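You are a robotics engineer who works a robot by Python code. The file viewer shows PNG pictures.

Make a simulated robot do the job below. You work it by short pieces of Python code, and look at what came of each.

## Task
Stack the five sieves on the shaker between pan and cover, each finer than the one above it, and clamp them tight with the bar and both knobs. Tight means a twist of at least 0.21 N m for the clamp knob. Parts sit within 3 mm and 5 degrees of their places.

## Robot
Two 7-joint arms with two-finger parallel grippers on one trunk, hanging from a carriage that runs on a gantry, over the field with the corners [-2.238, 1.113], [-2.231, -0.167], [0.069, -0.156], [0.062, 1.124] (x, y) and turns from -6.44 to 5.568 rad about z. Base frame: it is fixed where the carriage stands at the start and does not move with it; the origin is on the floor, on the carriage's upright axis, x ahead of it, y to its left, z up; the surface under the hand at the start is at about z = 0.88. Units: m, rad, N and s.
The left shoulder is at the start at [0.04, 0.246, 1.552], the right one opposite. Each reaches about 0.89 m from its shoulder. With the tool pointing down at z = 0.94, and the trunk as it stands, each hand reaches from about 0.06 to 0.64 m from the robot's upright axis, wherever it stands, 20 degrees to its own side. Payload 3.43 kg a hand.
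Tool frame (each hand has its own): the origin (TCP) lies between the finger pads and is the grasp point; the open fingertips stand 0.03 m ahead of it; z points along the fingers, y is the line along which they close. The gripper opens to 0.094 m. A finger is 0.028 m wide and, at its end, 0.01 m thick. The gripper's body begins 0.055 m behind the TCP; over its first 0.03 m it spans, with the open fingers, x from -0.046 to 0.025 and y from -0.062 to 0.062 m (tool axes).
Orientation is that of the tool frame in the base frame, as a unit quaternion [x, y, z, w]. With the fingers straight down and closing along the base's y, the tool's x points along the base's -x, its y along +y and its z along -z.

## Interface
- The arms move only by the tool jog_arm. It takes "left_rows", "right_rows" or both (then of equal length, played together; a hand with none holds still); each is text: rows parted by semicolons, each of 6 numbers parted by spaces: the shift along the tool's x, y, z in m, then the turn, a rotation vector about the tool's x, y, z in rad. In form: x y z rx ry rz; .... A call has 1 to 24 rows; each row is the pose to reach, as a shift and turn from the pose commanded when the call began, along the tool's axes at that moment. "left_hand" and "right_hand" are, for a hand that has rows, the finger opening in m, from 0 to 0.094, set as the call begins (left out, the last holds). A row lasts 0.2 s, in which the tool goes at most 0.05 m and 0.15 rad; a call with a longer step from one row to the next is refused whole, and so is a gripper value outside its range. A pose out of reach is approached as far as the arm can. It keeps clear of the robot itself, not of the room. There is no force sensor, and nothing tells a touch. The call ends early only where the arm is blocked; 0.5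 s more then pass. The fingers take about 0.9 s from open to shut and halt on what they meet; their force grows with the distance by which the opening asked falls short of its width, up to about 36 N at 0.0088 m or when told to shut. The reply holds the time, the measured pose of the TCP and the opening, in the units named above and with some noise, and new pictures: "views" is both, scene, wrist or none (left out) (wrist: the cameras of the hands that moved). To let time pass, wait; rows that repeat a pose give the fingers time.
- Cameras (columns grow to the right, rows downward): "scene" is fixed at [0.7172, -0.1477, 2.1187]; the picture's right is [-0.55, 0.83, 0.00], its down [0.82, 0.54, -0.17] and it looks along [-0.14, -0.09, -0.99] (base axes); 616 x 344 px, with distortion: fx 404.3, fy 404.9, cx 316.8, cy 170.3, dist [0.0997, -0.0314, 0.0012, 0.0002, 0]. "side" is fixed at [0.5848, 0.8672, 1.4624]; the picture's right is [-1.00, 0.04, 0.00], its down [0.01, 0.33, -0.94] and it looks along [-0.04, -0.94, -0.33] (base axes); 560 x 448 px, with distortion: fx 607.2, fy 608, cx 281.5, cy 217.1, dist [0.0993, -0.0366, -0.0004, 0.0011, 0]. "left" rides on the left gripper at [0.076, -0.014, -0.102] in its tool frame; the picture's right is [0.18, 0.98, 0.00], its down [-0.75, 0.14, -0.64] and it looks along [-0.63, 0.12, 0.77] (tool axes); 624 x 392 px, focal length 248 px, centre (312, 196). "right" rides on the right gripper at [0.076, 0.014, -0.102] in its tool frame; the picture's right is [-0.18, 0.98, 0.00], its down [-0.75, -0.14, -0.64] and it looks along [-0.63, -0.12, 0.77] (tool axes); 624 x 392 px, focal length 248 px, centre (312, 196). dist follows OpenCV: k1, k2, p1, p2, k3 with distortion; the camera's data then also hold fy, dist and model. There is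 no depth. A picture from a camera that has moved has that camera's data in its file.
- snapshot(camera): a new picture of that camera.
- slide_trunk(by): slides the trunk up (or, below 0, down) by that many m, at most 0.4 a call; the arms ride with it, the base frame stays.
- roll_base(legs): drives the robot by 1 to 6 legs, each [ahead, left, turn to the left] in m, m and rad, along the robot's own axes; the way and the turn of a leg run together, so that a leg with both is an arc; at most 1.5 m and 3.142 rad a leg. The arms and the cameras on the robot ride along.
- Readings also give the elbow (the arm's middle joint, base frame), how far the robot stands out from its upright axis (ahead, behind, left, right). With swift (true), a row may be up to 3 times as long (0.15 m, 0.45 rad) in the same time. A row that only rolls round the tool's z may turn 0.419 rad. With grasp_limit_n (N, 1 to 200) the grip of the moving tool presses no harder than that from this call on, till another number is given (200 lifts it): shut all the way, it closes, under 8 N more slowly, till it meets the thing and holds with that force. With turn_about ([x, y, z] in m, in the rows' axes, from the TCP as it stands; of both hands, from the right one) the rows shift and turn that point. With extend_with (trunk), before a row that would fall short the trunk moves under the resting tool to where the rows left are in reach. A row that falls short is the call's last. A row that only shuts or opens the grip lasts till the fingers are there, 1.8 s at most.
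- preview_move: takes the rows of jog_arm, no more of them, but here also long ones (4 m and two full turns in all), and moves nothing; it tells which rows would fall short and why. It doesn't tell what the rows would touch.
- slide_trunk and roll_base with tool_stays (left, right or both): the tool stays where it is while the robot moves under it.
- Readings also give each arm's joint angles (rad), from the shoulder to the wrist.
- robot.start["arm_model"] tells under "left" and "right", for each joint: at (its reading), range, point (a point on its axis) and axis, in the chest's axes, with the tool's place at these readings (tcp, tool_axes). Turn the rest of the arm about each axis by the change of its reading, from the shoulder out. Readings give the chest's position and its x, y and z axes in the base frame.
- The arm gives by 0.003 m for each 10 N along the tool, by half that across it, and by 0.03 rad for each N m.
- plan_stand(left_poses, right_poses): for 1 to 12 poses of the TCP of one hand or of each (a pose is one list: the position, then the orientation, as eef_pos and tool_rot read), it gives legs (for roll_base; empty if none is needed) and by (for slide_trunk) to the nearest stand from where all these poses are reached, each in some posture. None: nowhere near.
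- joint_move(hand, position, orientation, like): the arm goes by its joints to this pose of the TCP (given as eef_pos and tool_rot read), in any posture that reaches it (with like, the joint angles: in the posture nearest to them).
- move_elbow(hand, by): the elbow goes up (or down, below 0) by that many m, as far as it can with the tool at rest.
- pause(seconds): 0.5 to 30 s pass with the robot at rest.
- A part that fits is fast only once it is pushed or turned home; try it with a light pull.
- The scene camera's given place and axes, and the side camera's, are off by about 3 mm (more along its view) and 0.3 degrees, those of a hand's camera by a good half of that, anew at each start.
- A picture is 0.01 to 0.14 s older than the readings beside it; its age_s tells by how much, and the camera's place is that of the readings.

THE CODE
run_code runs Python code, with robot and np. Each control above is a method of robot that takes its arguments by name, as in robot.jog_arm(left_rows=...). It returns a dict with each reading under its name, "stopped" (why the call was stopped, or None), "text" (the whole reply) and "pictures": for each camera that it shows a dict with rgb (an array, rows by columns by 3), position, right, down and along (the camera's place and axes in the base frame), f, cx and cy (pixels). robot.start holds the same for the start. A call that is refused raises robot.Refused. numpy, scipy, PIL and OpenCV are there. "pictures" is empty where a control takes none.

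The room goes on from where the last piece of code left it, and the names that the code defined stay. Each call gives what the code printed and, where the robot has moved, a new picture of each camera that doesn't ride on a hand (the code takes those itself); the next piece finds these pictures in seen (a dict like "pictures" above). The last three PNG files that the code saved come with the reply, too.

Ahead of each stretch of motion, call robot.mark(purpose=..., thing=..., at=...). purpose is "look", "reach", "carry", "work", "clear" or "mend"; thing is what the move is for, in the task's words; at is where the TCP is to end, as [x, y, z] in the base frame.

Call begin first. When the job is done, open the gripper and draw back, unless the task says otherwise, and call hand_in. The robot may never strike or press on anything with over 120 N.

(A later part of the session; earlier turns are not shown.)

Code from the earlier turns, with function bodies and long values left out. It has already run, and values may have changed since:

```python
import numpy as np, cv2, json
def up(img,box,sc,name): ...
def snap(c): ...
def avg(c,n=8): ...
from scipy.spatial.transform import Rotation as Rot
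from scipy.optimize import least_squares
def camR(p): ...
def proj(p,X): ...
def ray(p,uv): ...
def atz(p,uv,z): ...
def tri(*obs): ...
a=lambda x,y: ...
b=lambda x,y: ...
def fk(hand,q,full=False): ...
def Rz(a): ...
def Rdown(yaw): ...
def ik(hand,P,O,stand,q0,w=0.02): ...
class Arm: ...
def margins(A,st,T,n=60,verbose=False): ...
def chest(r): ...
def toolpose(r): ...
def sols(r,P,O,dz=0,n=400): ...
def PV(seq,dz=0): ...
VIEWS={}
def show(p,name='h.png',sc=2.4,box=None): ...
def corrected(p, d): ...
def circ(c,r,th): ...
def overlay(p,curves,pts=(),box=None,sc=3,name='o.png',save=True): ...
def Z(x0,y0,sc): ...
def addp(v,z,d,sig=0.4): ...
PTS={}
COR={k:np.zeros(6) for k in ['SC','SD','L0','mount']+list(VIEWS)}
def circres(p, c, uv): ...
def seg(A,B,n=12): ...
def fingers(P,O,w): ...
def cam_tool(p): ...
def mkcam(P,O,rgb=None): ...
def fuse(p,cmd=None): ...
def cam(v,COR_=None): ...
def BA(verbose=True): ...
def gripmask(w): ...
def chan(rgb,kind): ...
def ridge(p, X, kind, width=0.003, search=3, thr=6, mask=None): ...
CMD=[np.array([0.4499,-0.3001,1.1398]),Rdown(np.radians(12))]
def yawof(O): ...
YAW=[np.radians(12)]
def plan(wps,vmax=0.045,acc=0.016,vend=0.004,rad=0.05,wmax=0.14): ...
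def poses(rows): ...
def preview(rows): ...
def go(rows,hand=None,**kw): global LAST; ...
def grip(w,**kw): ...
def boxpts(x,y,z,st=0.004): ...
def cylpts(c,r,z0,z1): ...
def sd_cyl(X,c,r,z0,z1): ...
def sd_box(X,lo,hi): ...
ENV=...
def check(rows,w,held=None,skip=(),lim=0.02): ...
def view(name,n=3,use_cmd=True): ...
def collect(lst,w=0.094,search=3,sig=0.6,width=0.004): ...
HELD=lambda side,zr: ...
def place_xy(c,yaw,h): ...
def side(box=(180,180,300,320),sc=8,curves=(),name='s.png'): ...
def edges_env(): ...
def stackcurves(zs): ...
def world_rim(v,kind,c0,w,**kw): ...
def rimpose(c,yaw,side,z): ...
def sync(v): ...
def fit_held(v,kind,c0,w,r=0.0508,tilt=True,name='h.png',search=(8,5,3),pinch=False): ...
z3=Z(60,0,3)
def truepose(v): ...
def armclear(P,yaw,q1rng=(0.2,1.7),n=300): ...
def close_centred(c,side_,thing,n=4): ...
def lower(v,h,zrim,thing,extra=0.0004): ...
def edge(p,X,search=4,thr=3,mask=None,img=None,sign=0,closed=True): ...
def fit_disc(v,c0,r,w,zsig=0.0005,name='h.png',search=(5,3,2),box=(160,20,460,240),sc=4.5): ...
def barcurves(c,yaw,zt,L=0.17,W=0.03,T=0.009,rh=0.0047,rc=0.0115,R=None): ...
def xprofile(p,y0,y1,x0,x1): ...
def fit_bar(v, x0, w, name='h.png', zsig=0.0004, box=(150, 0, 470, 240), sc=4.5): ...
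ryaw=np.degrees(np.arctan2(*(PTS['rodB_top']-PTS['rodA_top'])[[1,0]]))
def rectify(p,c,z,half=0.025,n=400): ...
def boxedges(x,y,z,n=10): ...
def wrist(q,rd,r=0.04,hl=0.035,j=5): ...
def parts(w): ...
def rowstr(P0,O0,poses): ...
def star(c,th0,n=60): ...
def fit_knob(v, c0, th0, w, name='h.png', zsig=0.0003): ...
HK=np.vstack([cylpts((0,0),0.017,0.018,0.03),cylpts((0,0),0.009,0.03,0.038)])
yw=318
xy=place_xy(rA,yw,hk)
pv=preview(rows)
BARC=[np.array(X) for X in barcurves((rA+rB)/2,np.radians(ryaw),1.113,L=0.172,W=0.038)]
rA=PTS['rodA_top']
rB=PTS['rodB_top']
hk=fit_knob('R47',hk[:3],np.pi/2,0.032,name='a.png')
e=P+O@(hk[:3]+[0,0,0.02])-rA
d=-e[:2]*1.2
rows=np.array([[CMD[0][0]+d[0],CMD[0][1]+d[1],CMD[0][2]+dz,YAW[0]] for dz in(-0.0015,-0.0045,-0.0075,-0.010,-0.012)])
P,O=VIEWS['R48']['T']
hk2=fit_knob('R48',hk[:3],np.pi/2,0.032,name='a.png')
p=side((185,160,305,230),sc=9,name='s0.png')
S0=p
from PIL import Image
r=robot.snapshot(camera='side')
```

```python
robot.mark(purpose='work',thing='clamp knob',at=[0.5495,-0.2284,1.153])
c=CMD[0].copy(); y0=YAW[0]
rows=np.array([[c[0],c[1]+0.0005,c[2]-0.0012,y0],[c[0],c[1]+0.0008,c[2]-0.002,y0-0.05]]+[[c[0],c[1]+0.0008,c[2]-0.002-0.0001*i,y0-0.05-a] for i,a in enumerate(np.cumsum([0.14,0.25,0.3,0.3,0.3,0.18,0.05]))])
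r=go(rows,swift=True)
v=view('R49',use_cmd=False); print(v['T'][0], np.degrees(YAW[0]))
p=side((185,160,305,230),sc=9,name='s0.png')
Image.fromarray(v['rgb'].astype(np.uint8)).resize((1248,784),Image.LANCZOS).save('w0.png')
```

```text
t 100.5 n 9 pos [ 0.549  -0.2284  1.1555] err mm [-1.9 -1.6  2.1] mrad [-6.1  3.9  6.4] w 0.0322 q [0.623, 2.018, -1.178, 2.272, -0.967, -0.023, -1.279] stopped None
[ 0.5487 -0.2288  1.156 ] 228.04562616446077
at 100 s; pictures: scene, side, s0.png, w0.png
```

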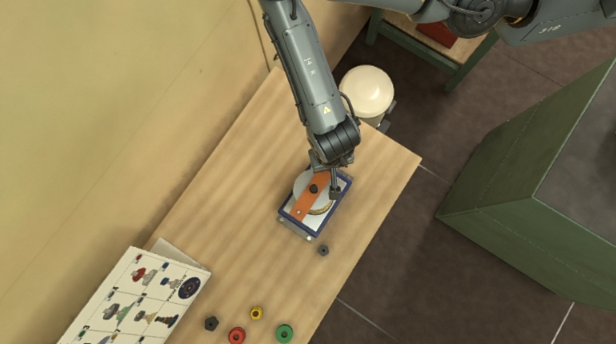

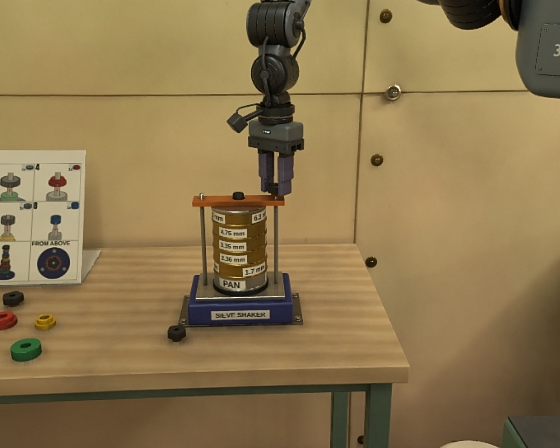

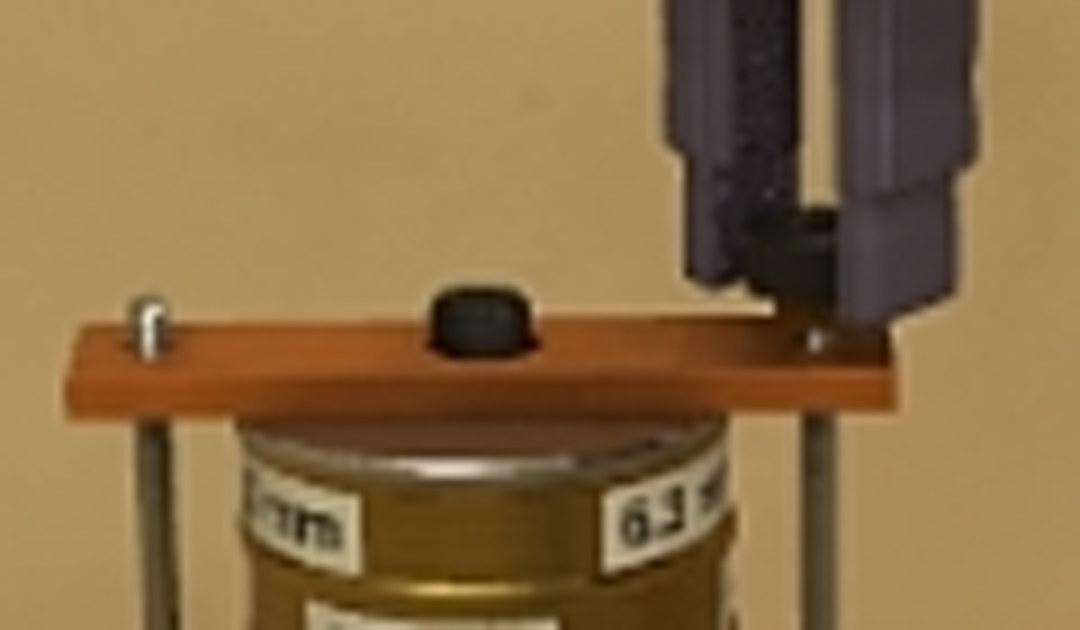

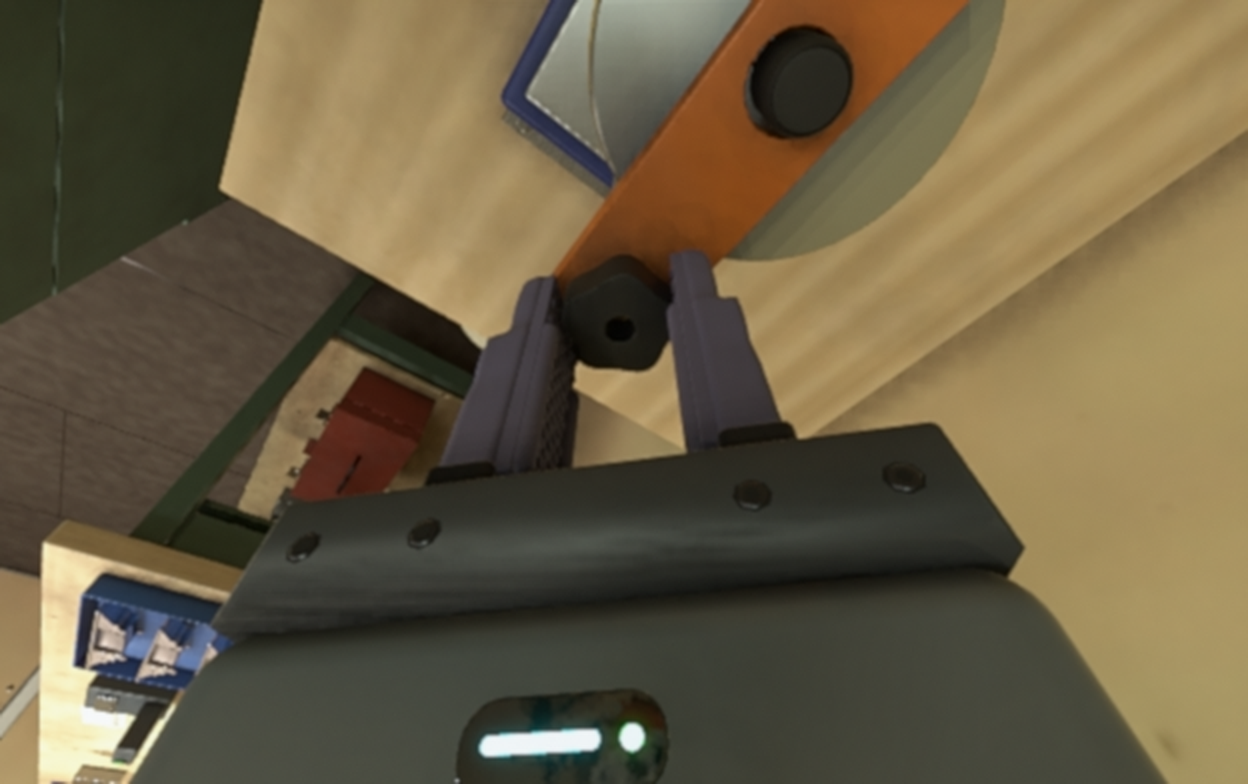

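```python
def turnrows(ang,dz=0,dxy=(0,0),w=0.40,a=0.14):
    # eased roll about the vertical; ang<0 is clockwise from above
    A=abs(ang); n=1
    while True:
        st=np.minimum(np.minimum(a*np.arange(1,n+1),a*np.arange(n,0,-1)),w)
        if st.sum()>=A: break
        n+=1
    u=np.cumsum(st)/st.sum(); c=CMD[0]
    return np.array([[c[0]+dxy[0]*t,c[1]+dxy[1]*t,c[2]+dz*t,YAW[0]+ang*t] for t in u])
def meas(n=8):
    Ps=[];Os=[]
    for i in range(n):
        r=robot.snapshot(camera='right')
        if 'right_eef_pos' not in r: break
        P,O=toolpose(r); Ps.append(P); Os.append(Rot.from_matrix(O@CMD[1].T).as_rotvec())
    return Ps,Os
print(meas(2))
rows=turnrows(-2.6,dz=-0.0008); print(len(rows))
r=go(rows,swift=True)
v=view('R50',use_cmd=False); print(v['T'][0], np.degrees(YAW[0]))
p=side((185,160,305,230),sc=9,name='s0.png')
Image.fromarray(v['rgb'].astype(np.uint8)).resize((1248,784),Image.LANCZOS).save('w0.png')
```

```text
([], [])
9
t 102.6 n 9 pos [ 0.5497 -0.2271  1.1556] err mm [-1.2 -0.3  3. ] mrad [1.8 4.1 6.5] w 0.0322 q [0.778, 1.993, -1.276, 2.265, -1.04, -0.037, 1.3] stopped None
[ 0.5491 -0.2273  1.156 ] 79.07659943044673
at 103 s; pictures: scene, side, s0.png, w0.png
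```

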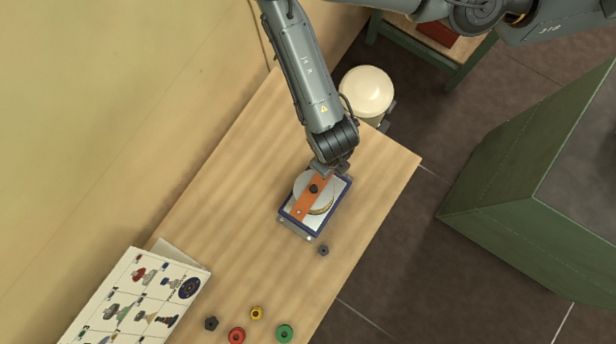

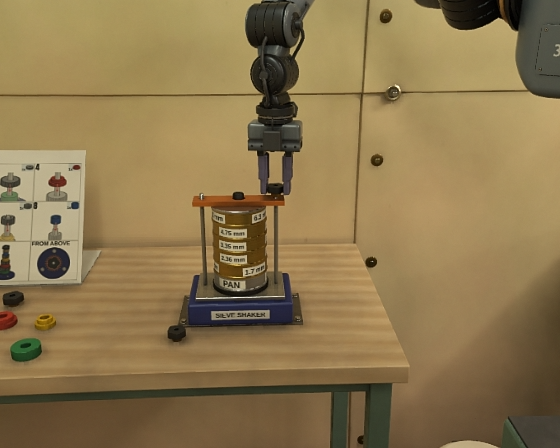

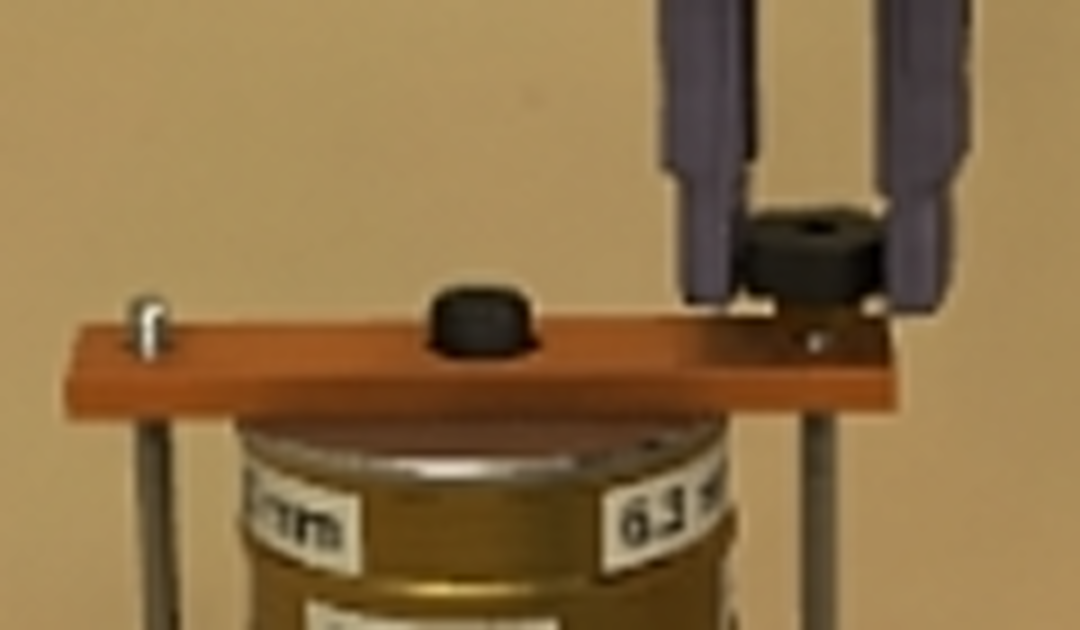

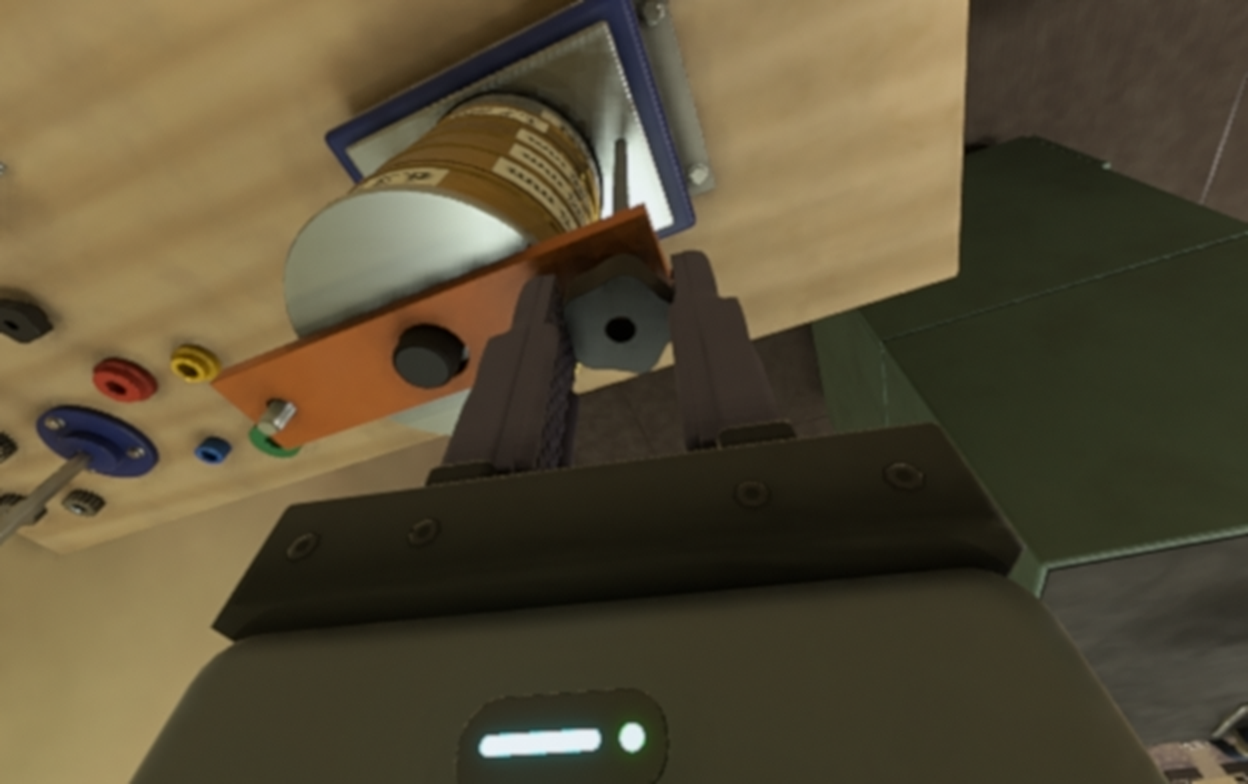

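```python
ps=[snap('right') for i in range(12)]
print(np.array([p['position'] for p in ps]).round(5))
print(np.array([p['right'] for p in ps]).round(5))
for n in('R48','R49','R50'):
    print(n,VIEWS[n]['T'][0].round(4),VIEWS[n]['position'].round(4),VIEWS[n]['reading']['right_eef_pos'])
    fit_knob(n,[0,0,0.0179],np.pi/2,0.032,name=f'h{n}.png')
```

```text
[[ 0.5209 -0.3002  1.2581]
 [ 0.5209 -0.3002  1.2581]
 [ 0.5209 -0.3002  1.2581]
 [ 0.5209 -0.3002  1.2581]
 [ 0.5209 -0.3002  1.2581]
 [ 0.5209 -0.3002  1.2581]
 [ 0.5209 -0.3002  1.2581]
 [ 0.5209 -0.3002  1.2581]
 [ 0.5209 -0.3002  1.2581]
 [ 0.5209 -0.3002  1.2581]
 [ 0.5209 -0.3002  1.2581]
 [ 0.5209 -0.3002  1.2581]]
[[-0.9327  0.3606  0.0033]
 [-0.9327  0.3606  0.0033]
 [-0.9327  0.3606  0.0033]
 [-0.9327  0.3606  0.0033]
 [-0.9327  0.3606  0.0033]
 [-0.9327  0.3606  0.0033]
 [-0.9327  0.3606  0.0033]
 [-0.9327  0.3606  0.0033]
 [-0.9327  0.3606  0.0033]
 [-0.9327  0.3606  0.0033]
 [-0.9327  0.3606  0.0033]
 [-0.9327  0.3606  0.0033]]
R48 [ 0.5494 -0.2295  1.1575] [ 0.5023 -0.1673  1.2589] [0.5492, -0.2299, 1.1576]
knob hole in tool [ 0.     -0.0002  0.0179  0.0041] 36
R49 [ 0.5487 -0.2288  1.156 ] [ 0.6103 -0.181   1.2574] [0.549, -0.2284, 1.1555]
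knob hole in tool [-0.     -0.0003  0.0179  0.0039] 36
R50 [ 0.5491 -0.2273  1.156 ] [ 0.5209 -0.3002  1.2581] [0.5497, -0.2271, 1.1556]
knob hole in tool [-0.0001 -0.0001  0.0179  0.0039] 36
at 103 s; pictures: hR48.png, hR49.png, hR50.png
```

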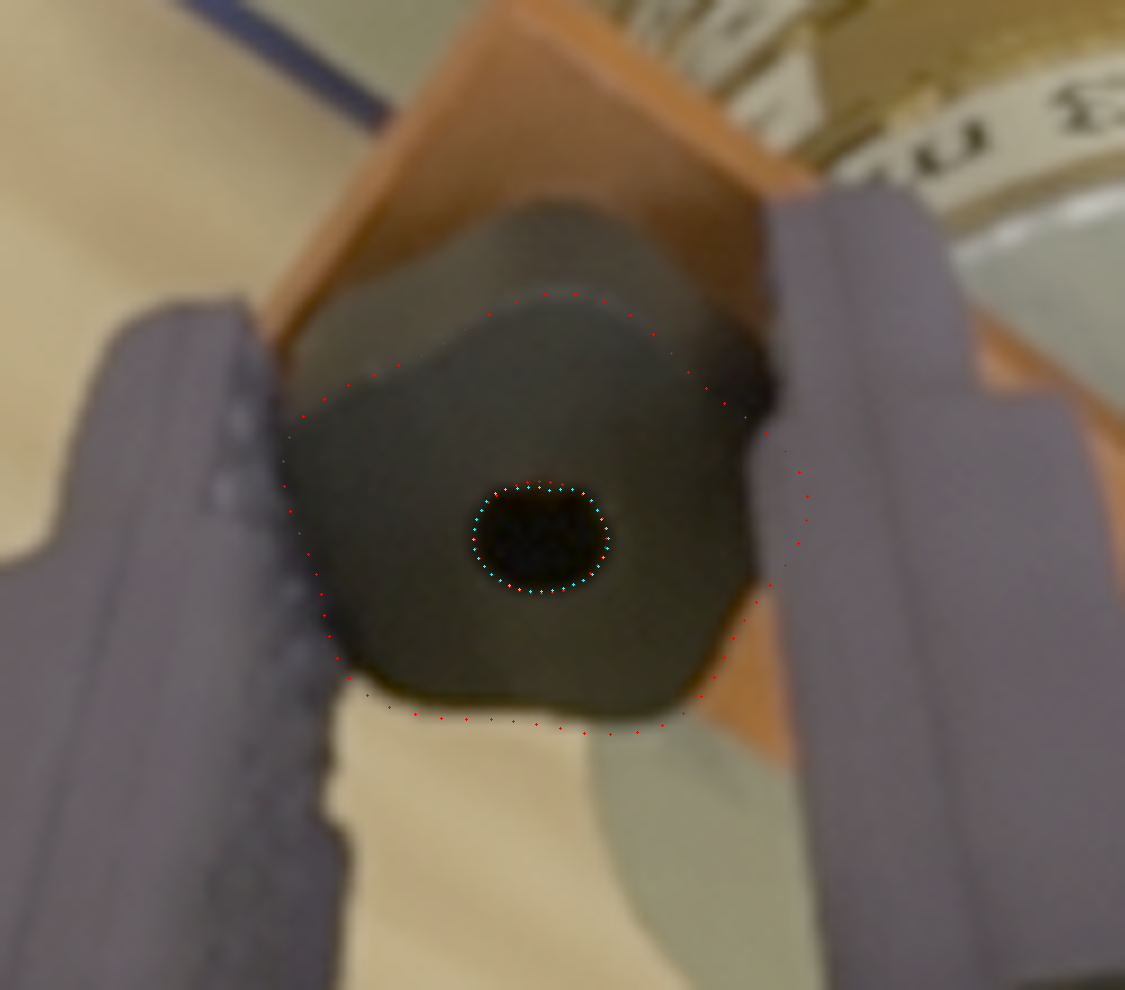

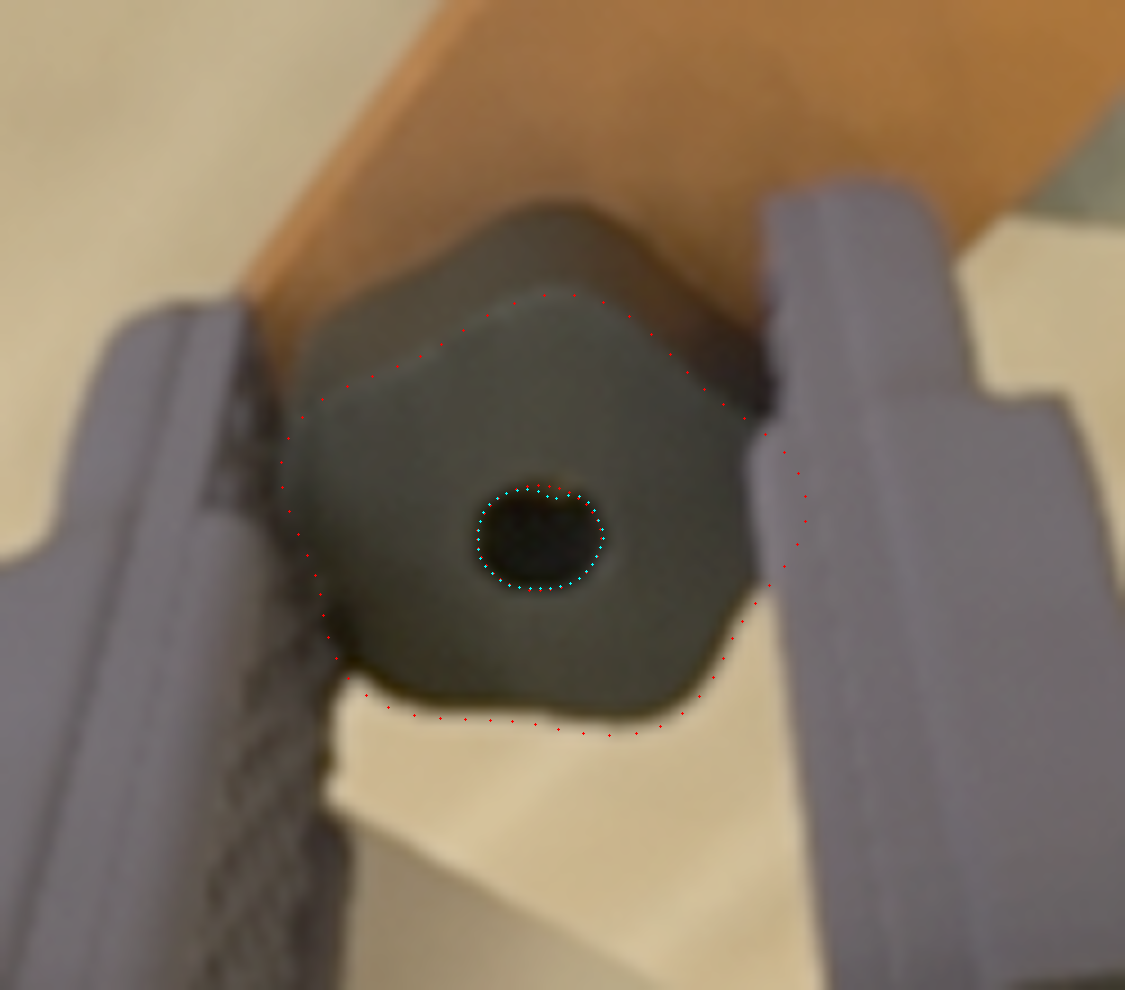

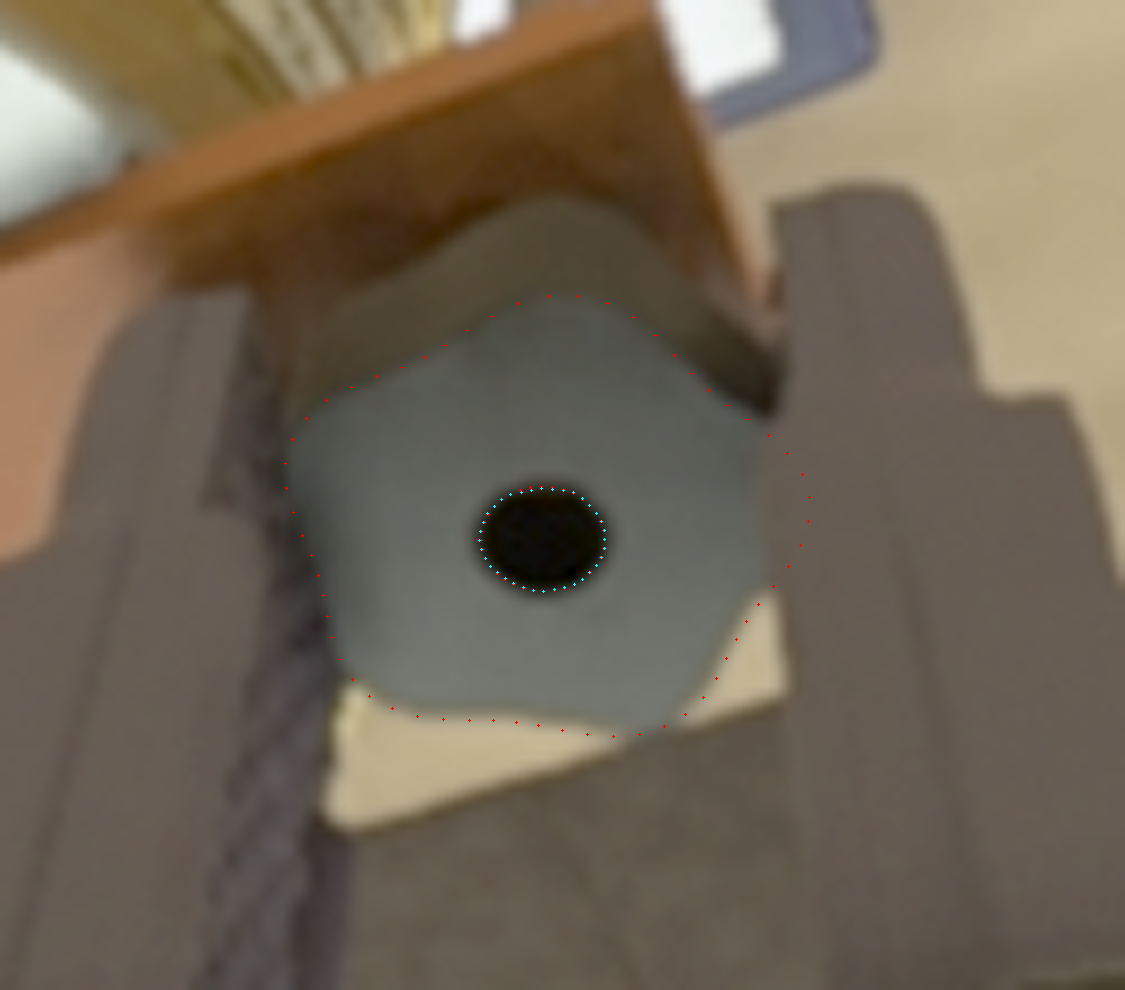

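```python
SIDES={'S0':S0,'R50':corrected(avg('side',10),COR['SD'])}
rows=turnrows(-1.56,dz=-0.0004); print(len(rows))
r=go(rows,swift=True)
v=view('R51',use_cmd=False); print(v['T'][0], np.degrees(YAW[0]))
SIDES['R51']=corrected(avg('side',10),COR['SD'])
def strip(keys,box=(250,150,305,215),sc=8,name='st.png',g=0.7):
    ims=[Image.fromarray((255*(SIDES[k]['rgb']/255.)**g).astype(np.uint8)).crop(box).resize(((box[2]-box[0])*sc,(box[3]-box[1])*sc),Image.BICUBIC) for k in keys]
    Image.fromarray(np.hstack([np.array(i) for i in ims])).save(name)
strip(['S0','R50','R51'])
strip(['S0','R50','R51'],box=(225,20,325,215),sc=4,name='st2.png')
Image.fromarray(v['rgb'].astype(np.uint8)).resize((1248,784),Image.LANCZOS).save('w0.png')
```

```text
6
t 104.1 n 6 pos [ 0.5509 -0.2291  1.1552] err mm [ 0.  -2.3  3. ] mrad [2.5 5.8 3.6] w 0.0322 q [0.855, 1.988, -1.323, 2.262, -1.075, -0.044, 2.854] stopped None
[ 0.5504 -0.2297  1.1556] -10.304816609961694
at 104 s; pictures: scene, side, st.png, st2.png, w0.png
```

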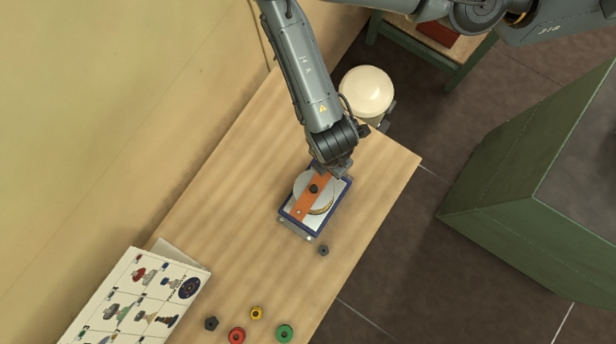

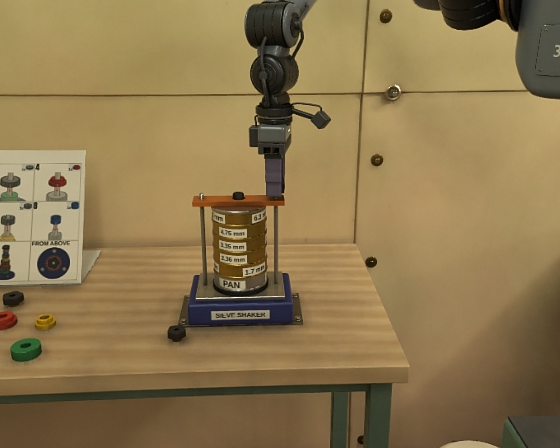

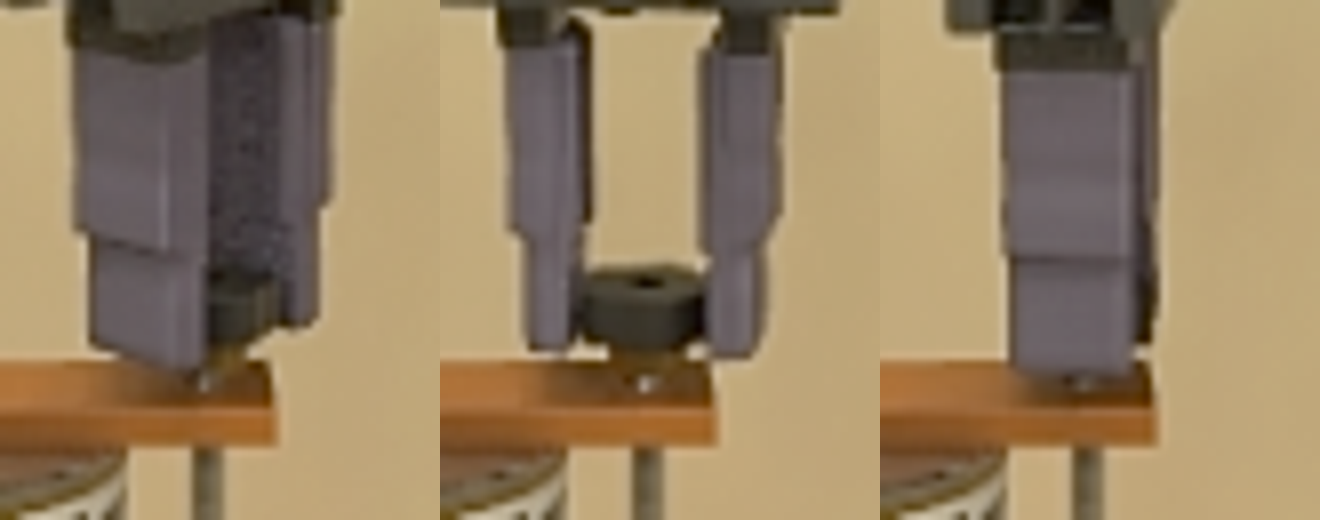

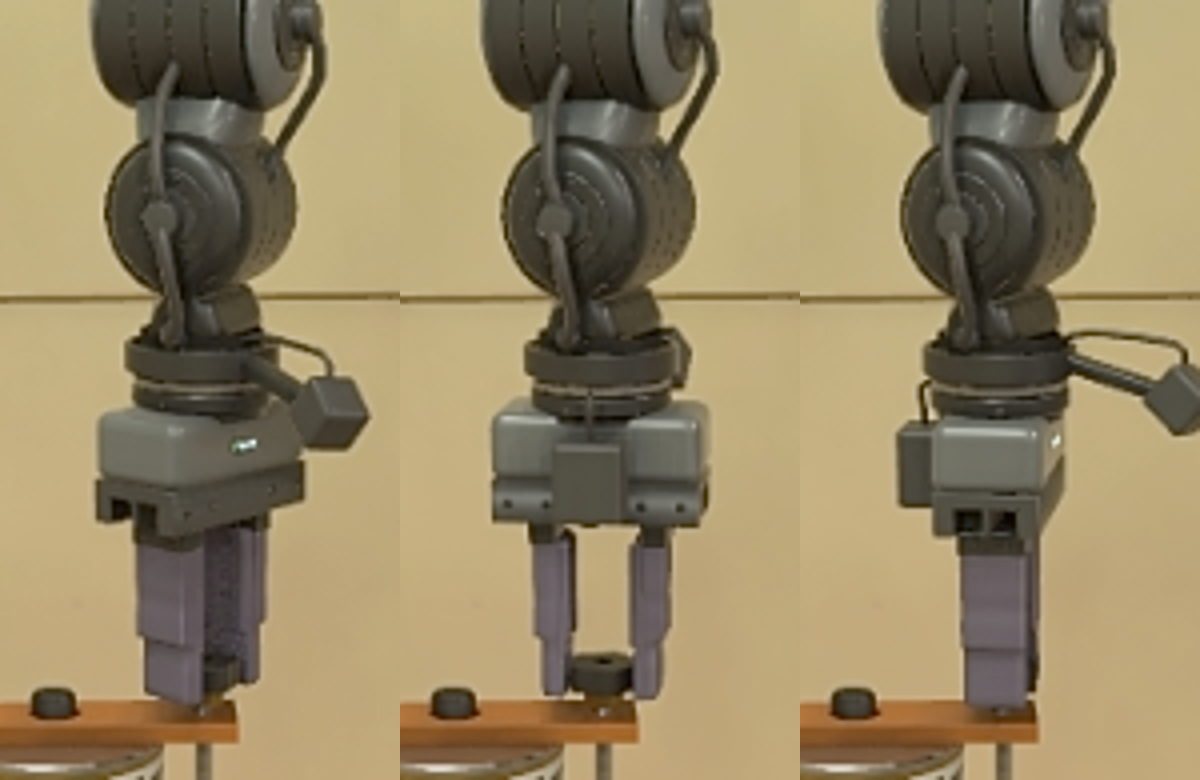

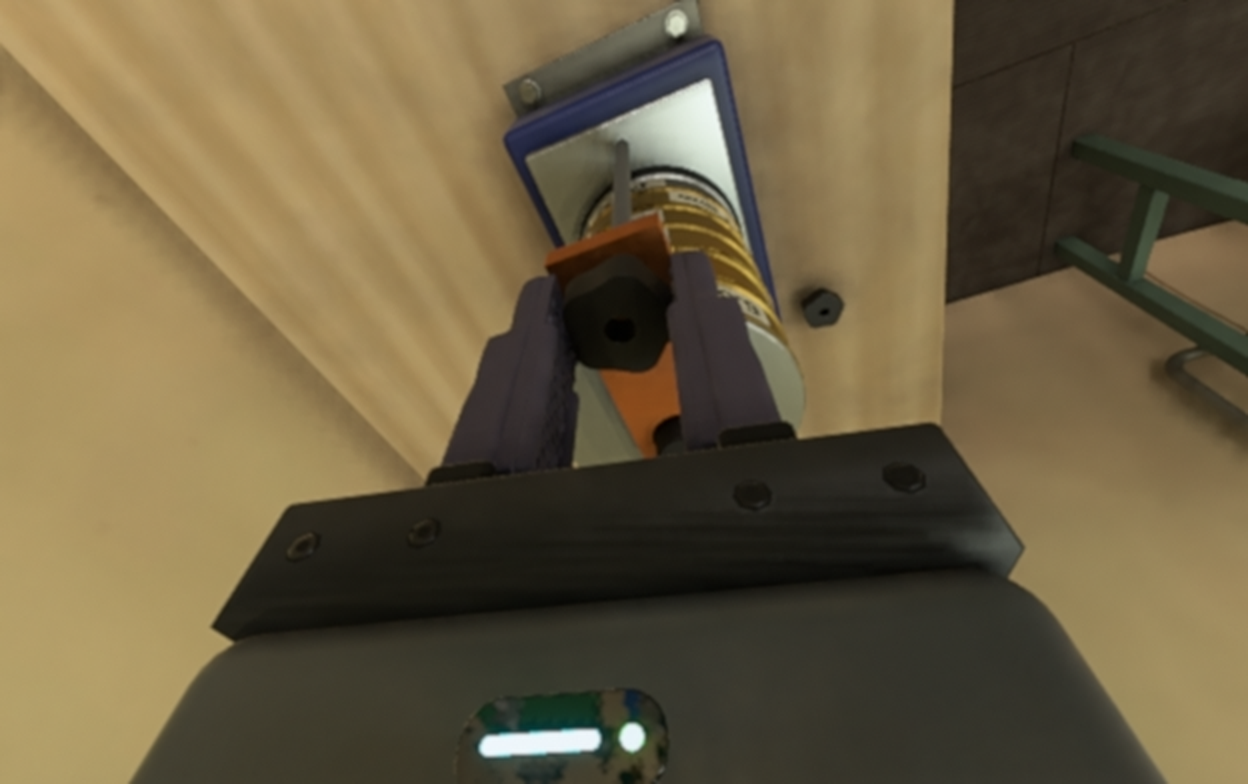

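```python
from scipy.ndimage import map_coordinates, gaussian_filter
def shift(a,b,box,x0=(0,0)):
    A=gaussian_filter(SIDES[a]['rgb'].astype(float).mean(2),0.6); B=gaussian_filter(SIDES[b]['rgb'].astype(float).mean(2),0.6)
    yy,xx=np.mgrid[box[1]:box[3],box[0]:box[2]].astype(float); t=A[box[1]:box[3],box[0]:box[2]]
    f=lambda x:((x[2]*map_coordinates(B,[yy+x[1],xx+x[0]],order=3,mode='nearest')+x[3])-t).ravel()
    s=least_squares(f,[x0[0],x0[1],1,0],loss='soft_l1',f_scale=4,diff_step=None,x_scale=[1,1,.1,10]); return s.x[:2]
for b in('R50','R51'):
    print(b,'ring',shift('S0',b,(254,104,272,121))/0.545,'wrist ball',shift('S0',b,(270,55,302,90))/0.555,'bar',shift('S0',b,(190,190,250,210))/0.535)
```

```text
R50 ring [-0.5328  1.3373] wrist ball [-1.0272  1.7225] bar [ 0.0048 -0.0004]
R51 ring [-0.9485  1.6666] wrist ball [-1.4747  2.2884] bar [-0.     -0.0003]
at 104 s; pictures: none, as the robot has not moved
```

```python
rows=turnrows(np.radians(324),w=0.42); print(len(rows))
print(check(rows,0.046,skip=('rodA',)))
robot.mark(purpose='work',thing='clamp knob',at=[0.5495,-0.2284,1.153])
r=grip(0.046)
r=go(rows,swift=True)
v=view('R52',use_cmd=False); print(v['T'][0], np.degrees(YAW[0]))
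SIDES['R52']=corrected(avg('side',10),COR['SD'])
strip(['S0','R50','R52'])
fit_knob('R52',[0,0,0.0179-(1.1556-v['T'][0][2])],-np.pi/2,0.046)
```

```text
16
16 rows; ['fingers-stack 18.2mm @2.2', 'fingers-bar 9.2mm @0.0']
None
t 104.8 n 1 pos [ 0.5506 -0.229   1.1518] err mm [-0.3 -2.2 -0.4] mrad [2.5 5.8 3.6] w 0.0459 q [0.852, 1.981, -1.328, 2.255, -1.072, -0.047, 2.852] stopped None
t 108.4 n 16 pos [ 0.5497 -0.2267  1.1517] err mm [-1.2  0.1 -0.5] mrad [ 1.1 -2.6 -1.9] w 0.0459 q [0.508, 2.039, -1.122, 2.274, -0.887, -0.023, -2.758] stopped None
[ 0.5499 -0.2269  1.1525] 313.6951833900383
knob hole in tool [-0.0008 -0.0015  0.0148  0.0041] 36
at 108 s; pictures: scene, side, st.png, h.png
```

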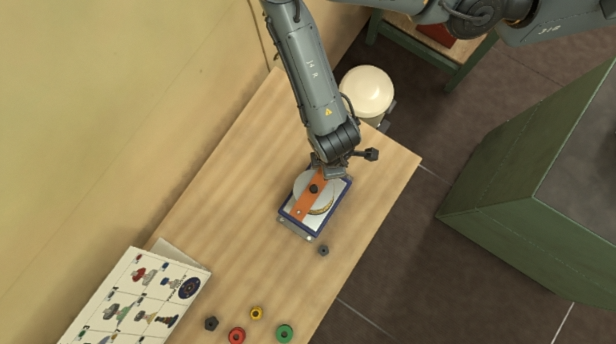

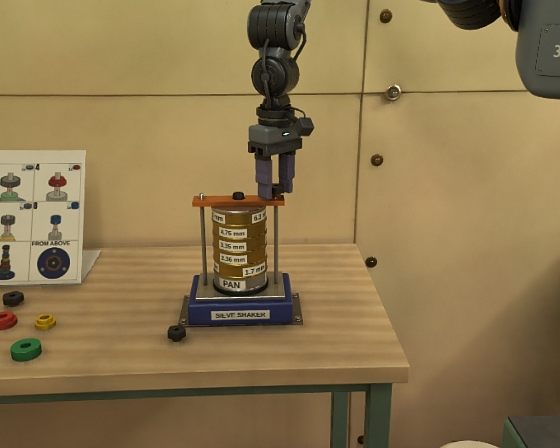

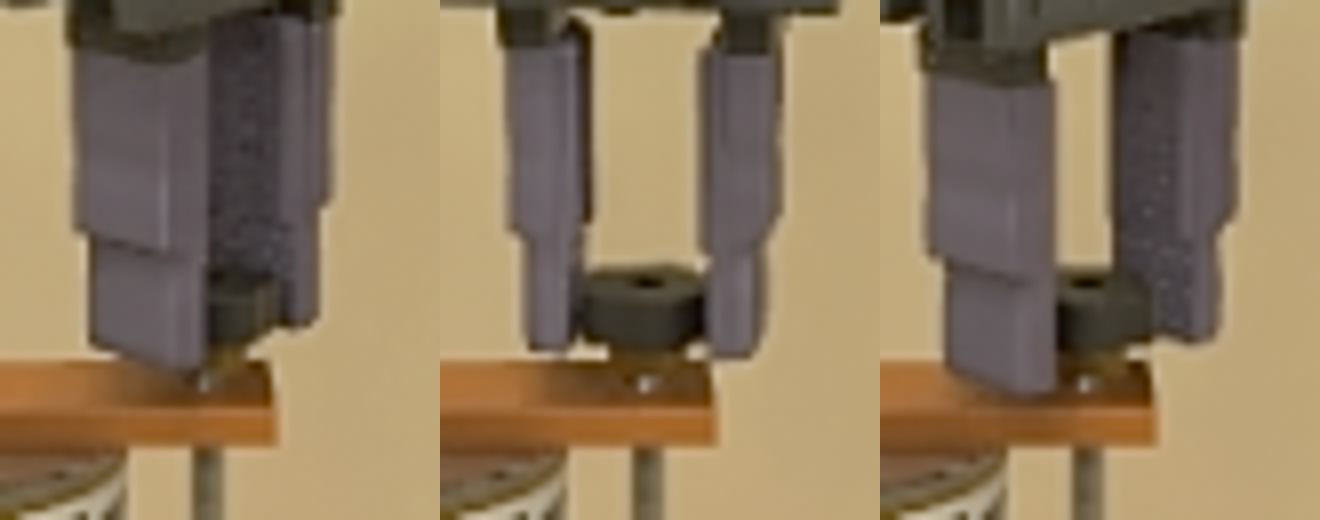

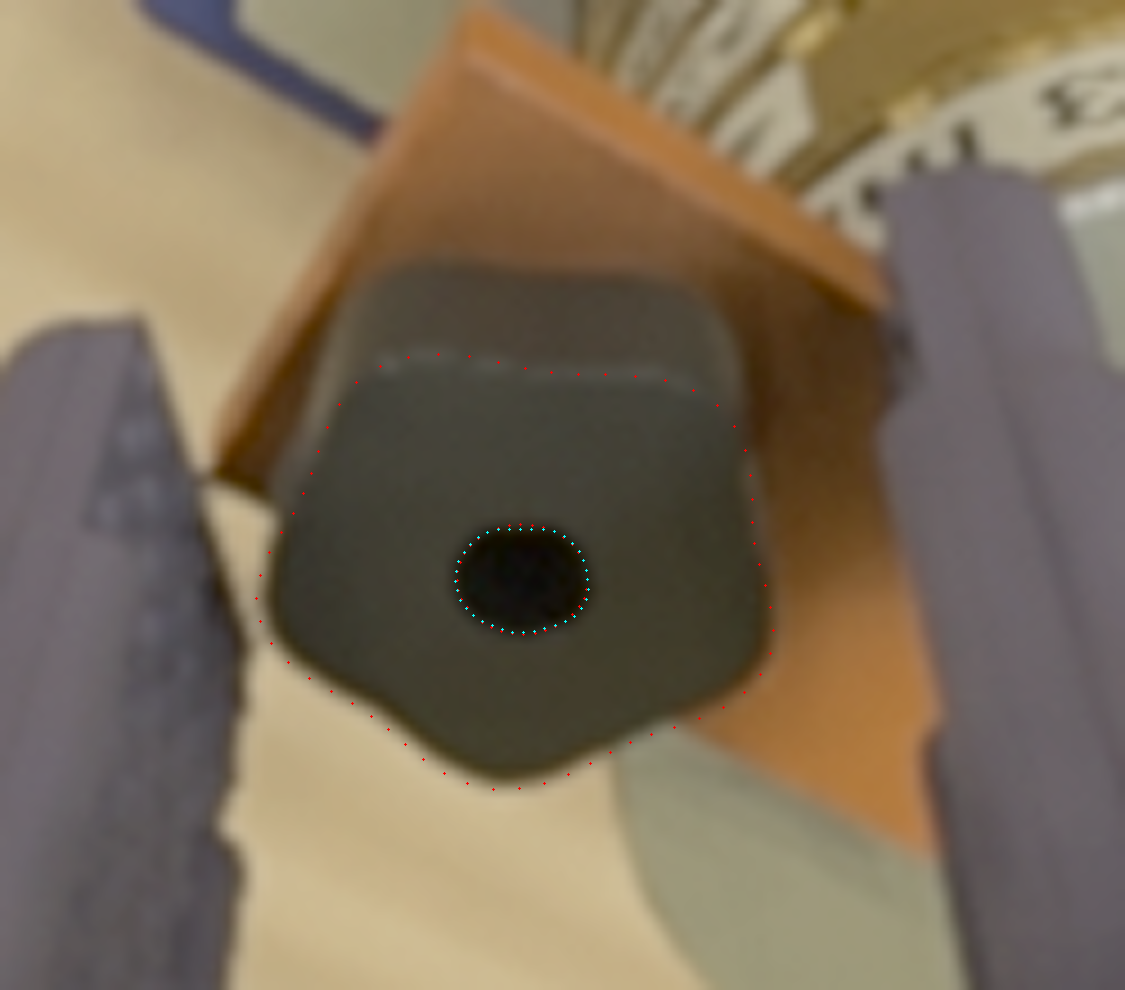

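```python
print('hole R50->R52',shift('R50','R52',(273,183,279,189))/0.535)
print('collar glint R50->R52',shift('R50','R52',(273,194,280,200))/0.535)
strip(['S0','R50','R52'],box=(264,176,290,206),sc=17,g=0.55)
for k in('S0','R50','R52'):
    print(k); print(SIDES[k]['rgb'].astype(float).mean(2)[180:203,273:280].round().astype(int).T)
```

```text
hole R50->R52 [0.3552 0.1447]
collar glint R50->R52 [0.0251 0.2339]
S0
[[61 58 57 61 67 67 67 66 65 63 63 63 63 63 63 56 35 24 31 32 38 73 67]
 [64 62 66 67 68 71 70 69 69 69 68 68 67 66 65 54 24 29 36 36 41 73 68]
 [60 57 64 42 40 41 43 42 39 40 39 39 38 41 44 35 42 67 78 38 47 82 71]
 [26 24 25 21  9 14 23 26 13 13 13 13 11 20 27 28 41 52 47 41 49 83 71]
 [26 27 30 18  8 16 24 29 17 19 18 18 14 23 33 35 45 46 41 41 48 84 71]
 [38 25 26 19 16 20 23 31 21 23 22 22 20 32 44 47 45 35 36 37 46 86 73]
 [39 27 23 17 18 19 20 31 26 27 25 25 22 30 40 44 40 34 35 37 46 88 74]]
R50
[[131 133 137  77  29  29  40  33  25  25  26  25  24  22  30  32  32  21  37  43  48  84  76]
 [131 134 132  70  26  15  42  35  25  25  25  26  24  21  30  32  29  36  45  42  48  82  76]
 [132 135 132  69  20   4  45  36  26  27  26  26  25  23  28  34  31  94 118  45  52  91  77]
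 [132 136 127  61  29   5  46  39  28  28  28  27  26  24  30  35  32  68  65  41  52  90  77]
 [133 136 122  56  31  14  46  39  27  27  27  26  25  23  33  39  38  51  45  40  51  90  76]
 [133 136 118  50  40  39  45  40  26  24  24  24  22  19  40  44  38  34  40  38  47  90  76]
 [134 136 126  61  38  44  45  32  16  18  17  18  15  11  35  38  35  38  37  34  45  90  76]]
R52
[[139 140 136  71  37  34  45  33  10   7   8   8   8   7  18  21  16  14  27  32  37  65  61]
 [133 135 137  77  31   9  45  41  20  13  16  16  18  15  17  20  16  28  39  35  40  68  67]
 [131 133 137  76  27   4  40  41  27  22  23  23  24  23  24  26  25  80 103  39  46  81  70]
 [131 132 136  76  26   4  40  39  30  27  27  27  27  26  31  30  25  56  56  38  48  83  70]
 [135 136 138  76  28  10  37  42  36  31  30  30  29  27  40  36  31  42  42  38  48  83  72]
 [133 134 134  73  28  30  33  35  32  31  32  31  29  26  39  43  40  32  34  34  45  86  73]
 [ 32  29  33  26  24  28  30  33  31  31  31  30  28  27  41  43  42  35  33  32  43  88  75]]
at 108 s; pictures: st.png
```

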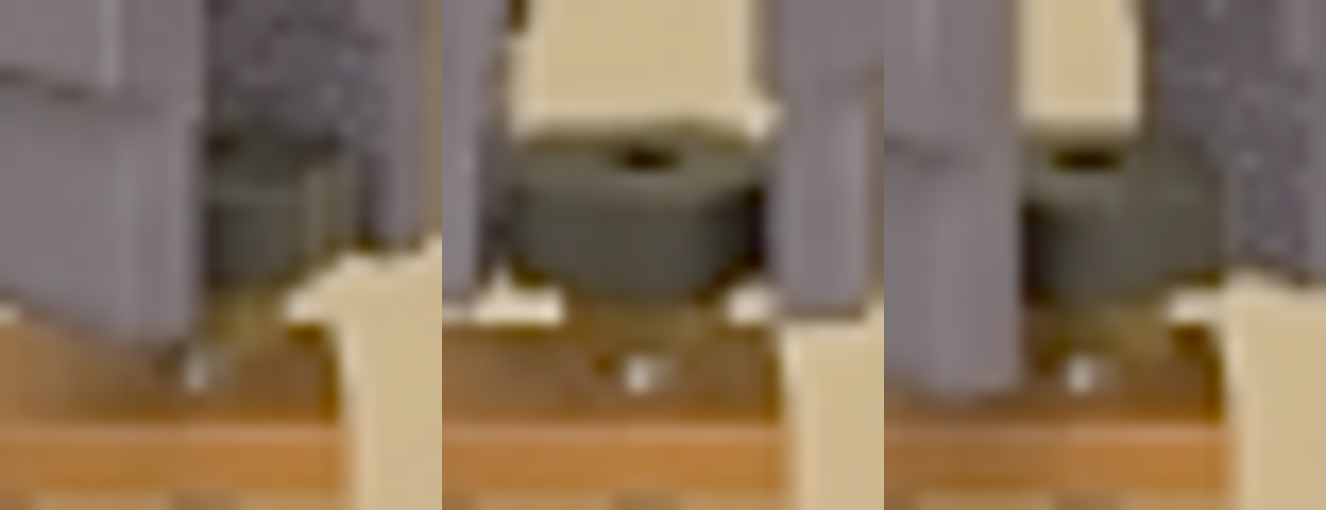

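```python
robot.mark(purpose='work',thing='clamp knob',at=[0.5495,-0.2284,1.151])
r=grip(0.0,grasp_limit_n=25)
rows=turnrows(-np.radians(324),dz=-0.0016,w=0.42)
r=go(rows,swift=True)
v=view('R53',use_cmd=False); print(v['T'][0], np.degrees(YAW[0]))
SIDES['R53']=corrected(avg('side',10),COR['SD'])
print('ring R51->R53',shift('R51','R53',(254,104,290,121))/0.545,'bar',shift('S0','R53',(190,190,250,210))/0.535)
strip(['R51','R52','R53'])
fit_knob('R53',[0,0,0.0148],-np.pi/2,0.046)
```

```text
t 109.5 n 1 pos [ 0.5502 -0.2274  1.1522] err mm [-0.7 -0.6 -0. ] mrad [-1.6 -3.7 -1.9] w 0.032 q [0.506, 2.039, -1.122, 2.274, -0.888, -0.021, -2.758] stopped None
t 113.1 n 16 pos [ 0.5497 -0.2282  1.1515] err mm [-1.2 -1.4  0.9] mrad [0.4 4.  1.6] w 0.032 q [0.85, 1.983, -1.326, 2.258, -1.07, -0.051, 2.854] stopped None
[ 0.5499 -0.2286  1.151 ] -10.304816609961668
ring R51->R53 [0.7634 4.2875] bar [-0.0019 -0.0007]
knob hole in tool [-0.0008 -0.0003  0.0148  0.0041] 36
at 113 s; pictures: scene, side, st.png, h.png
```

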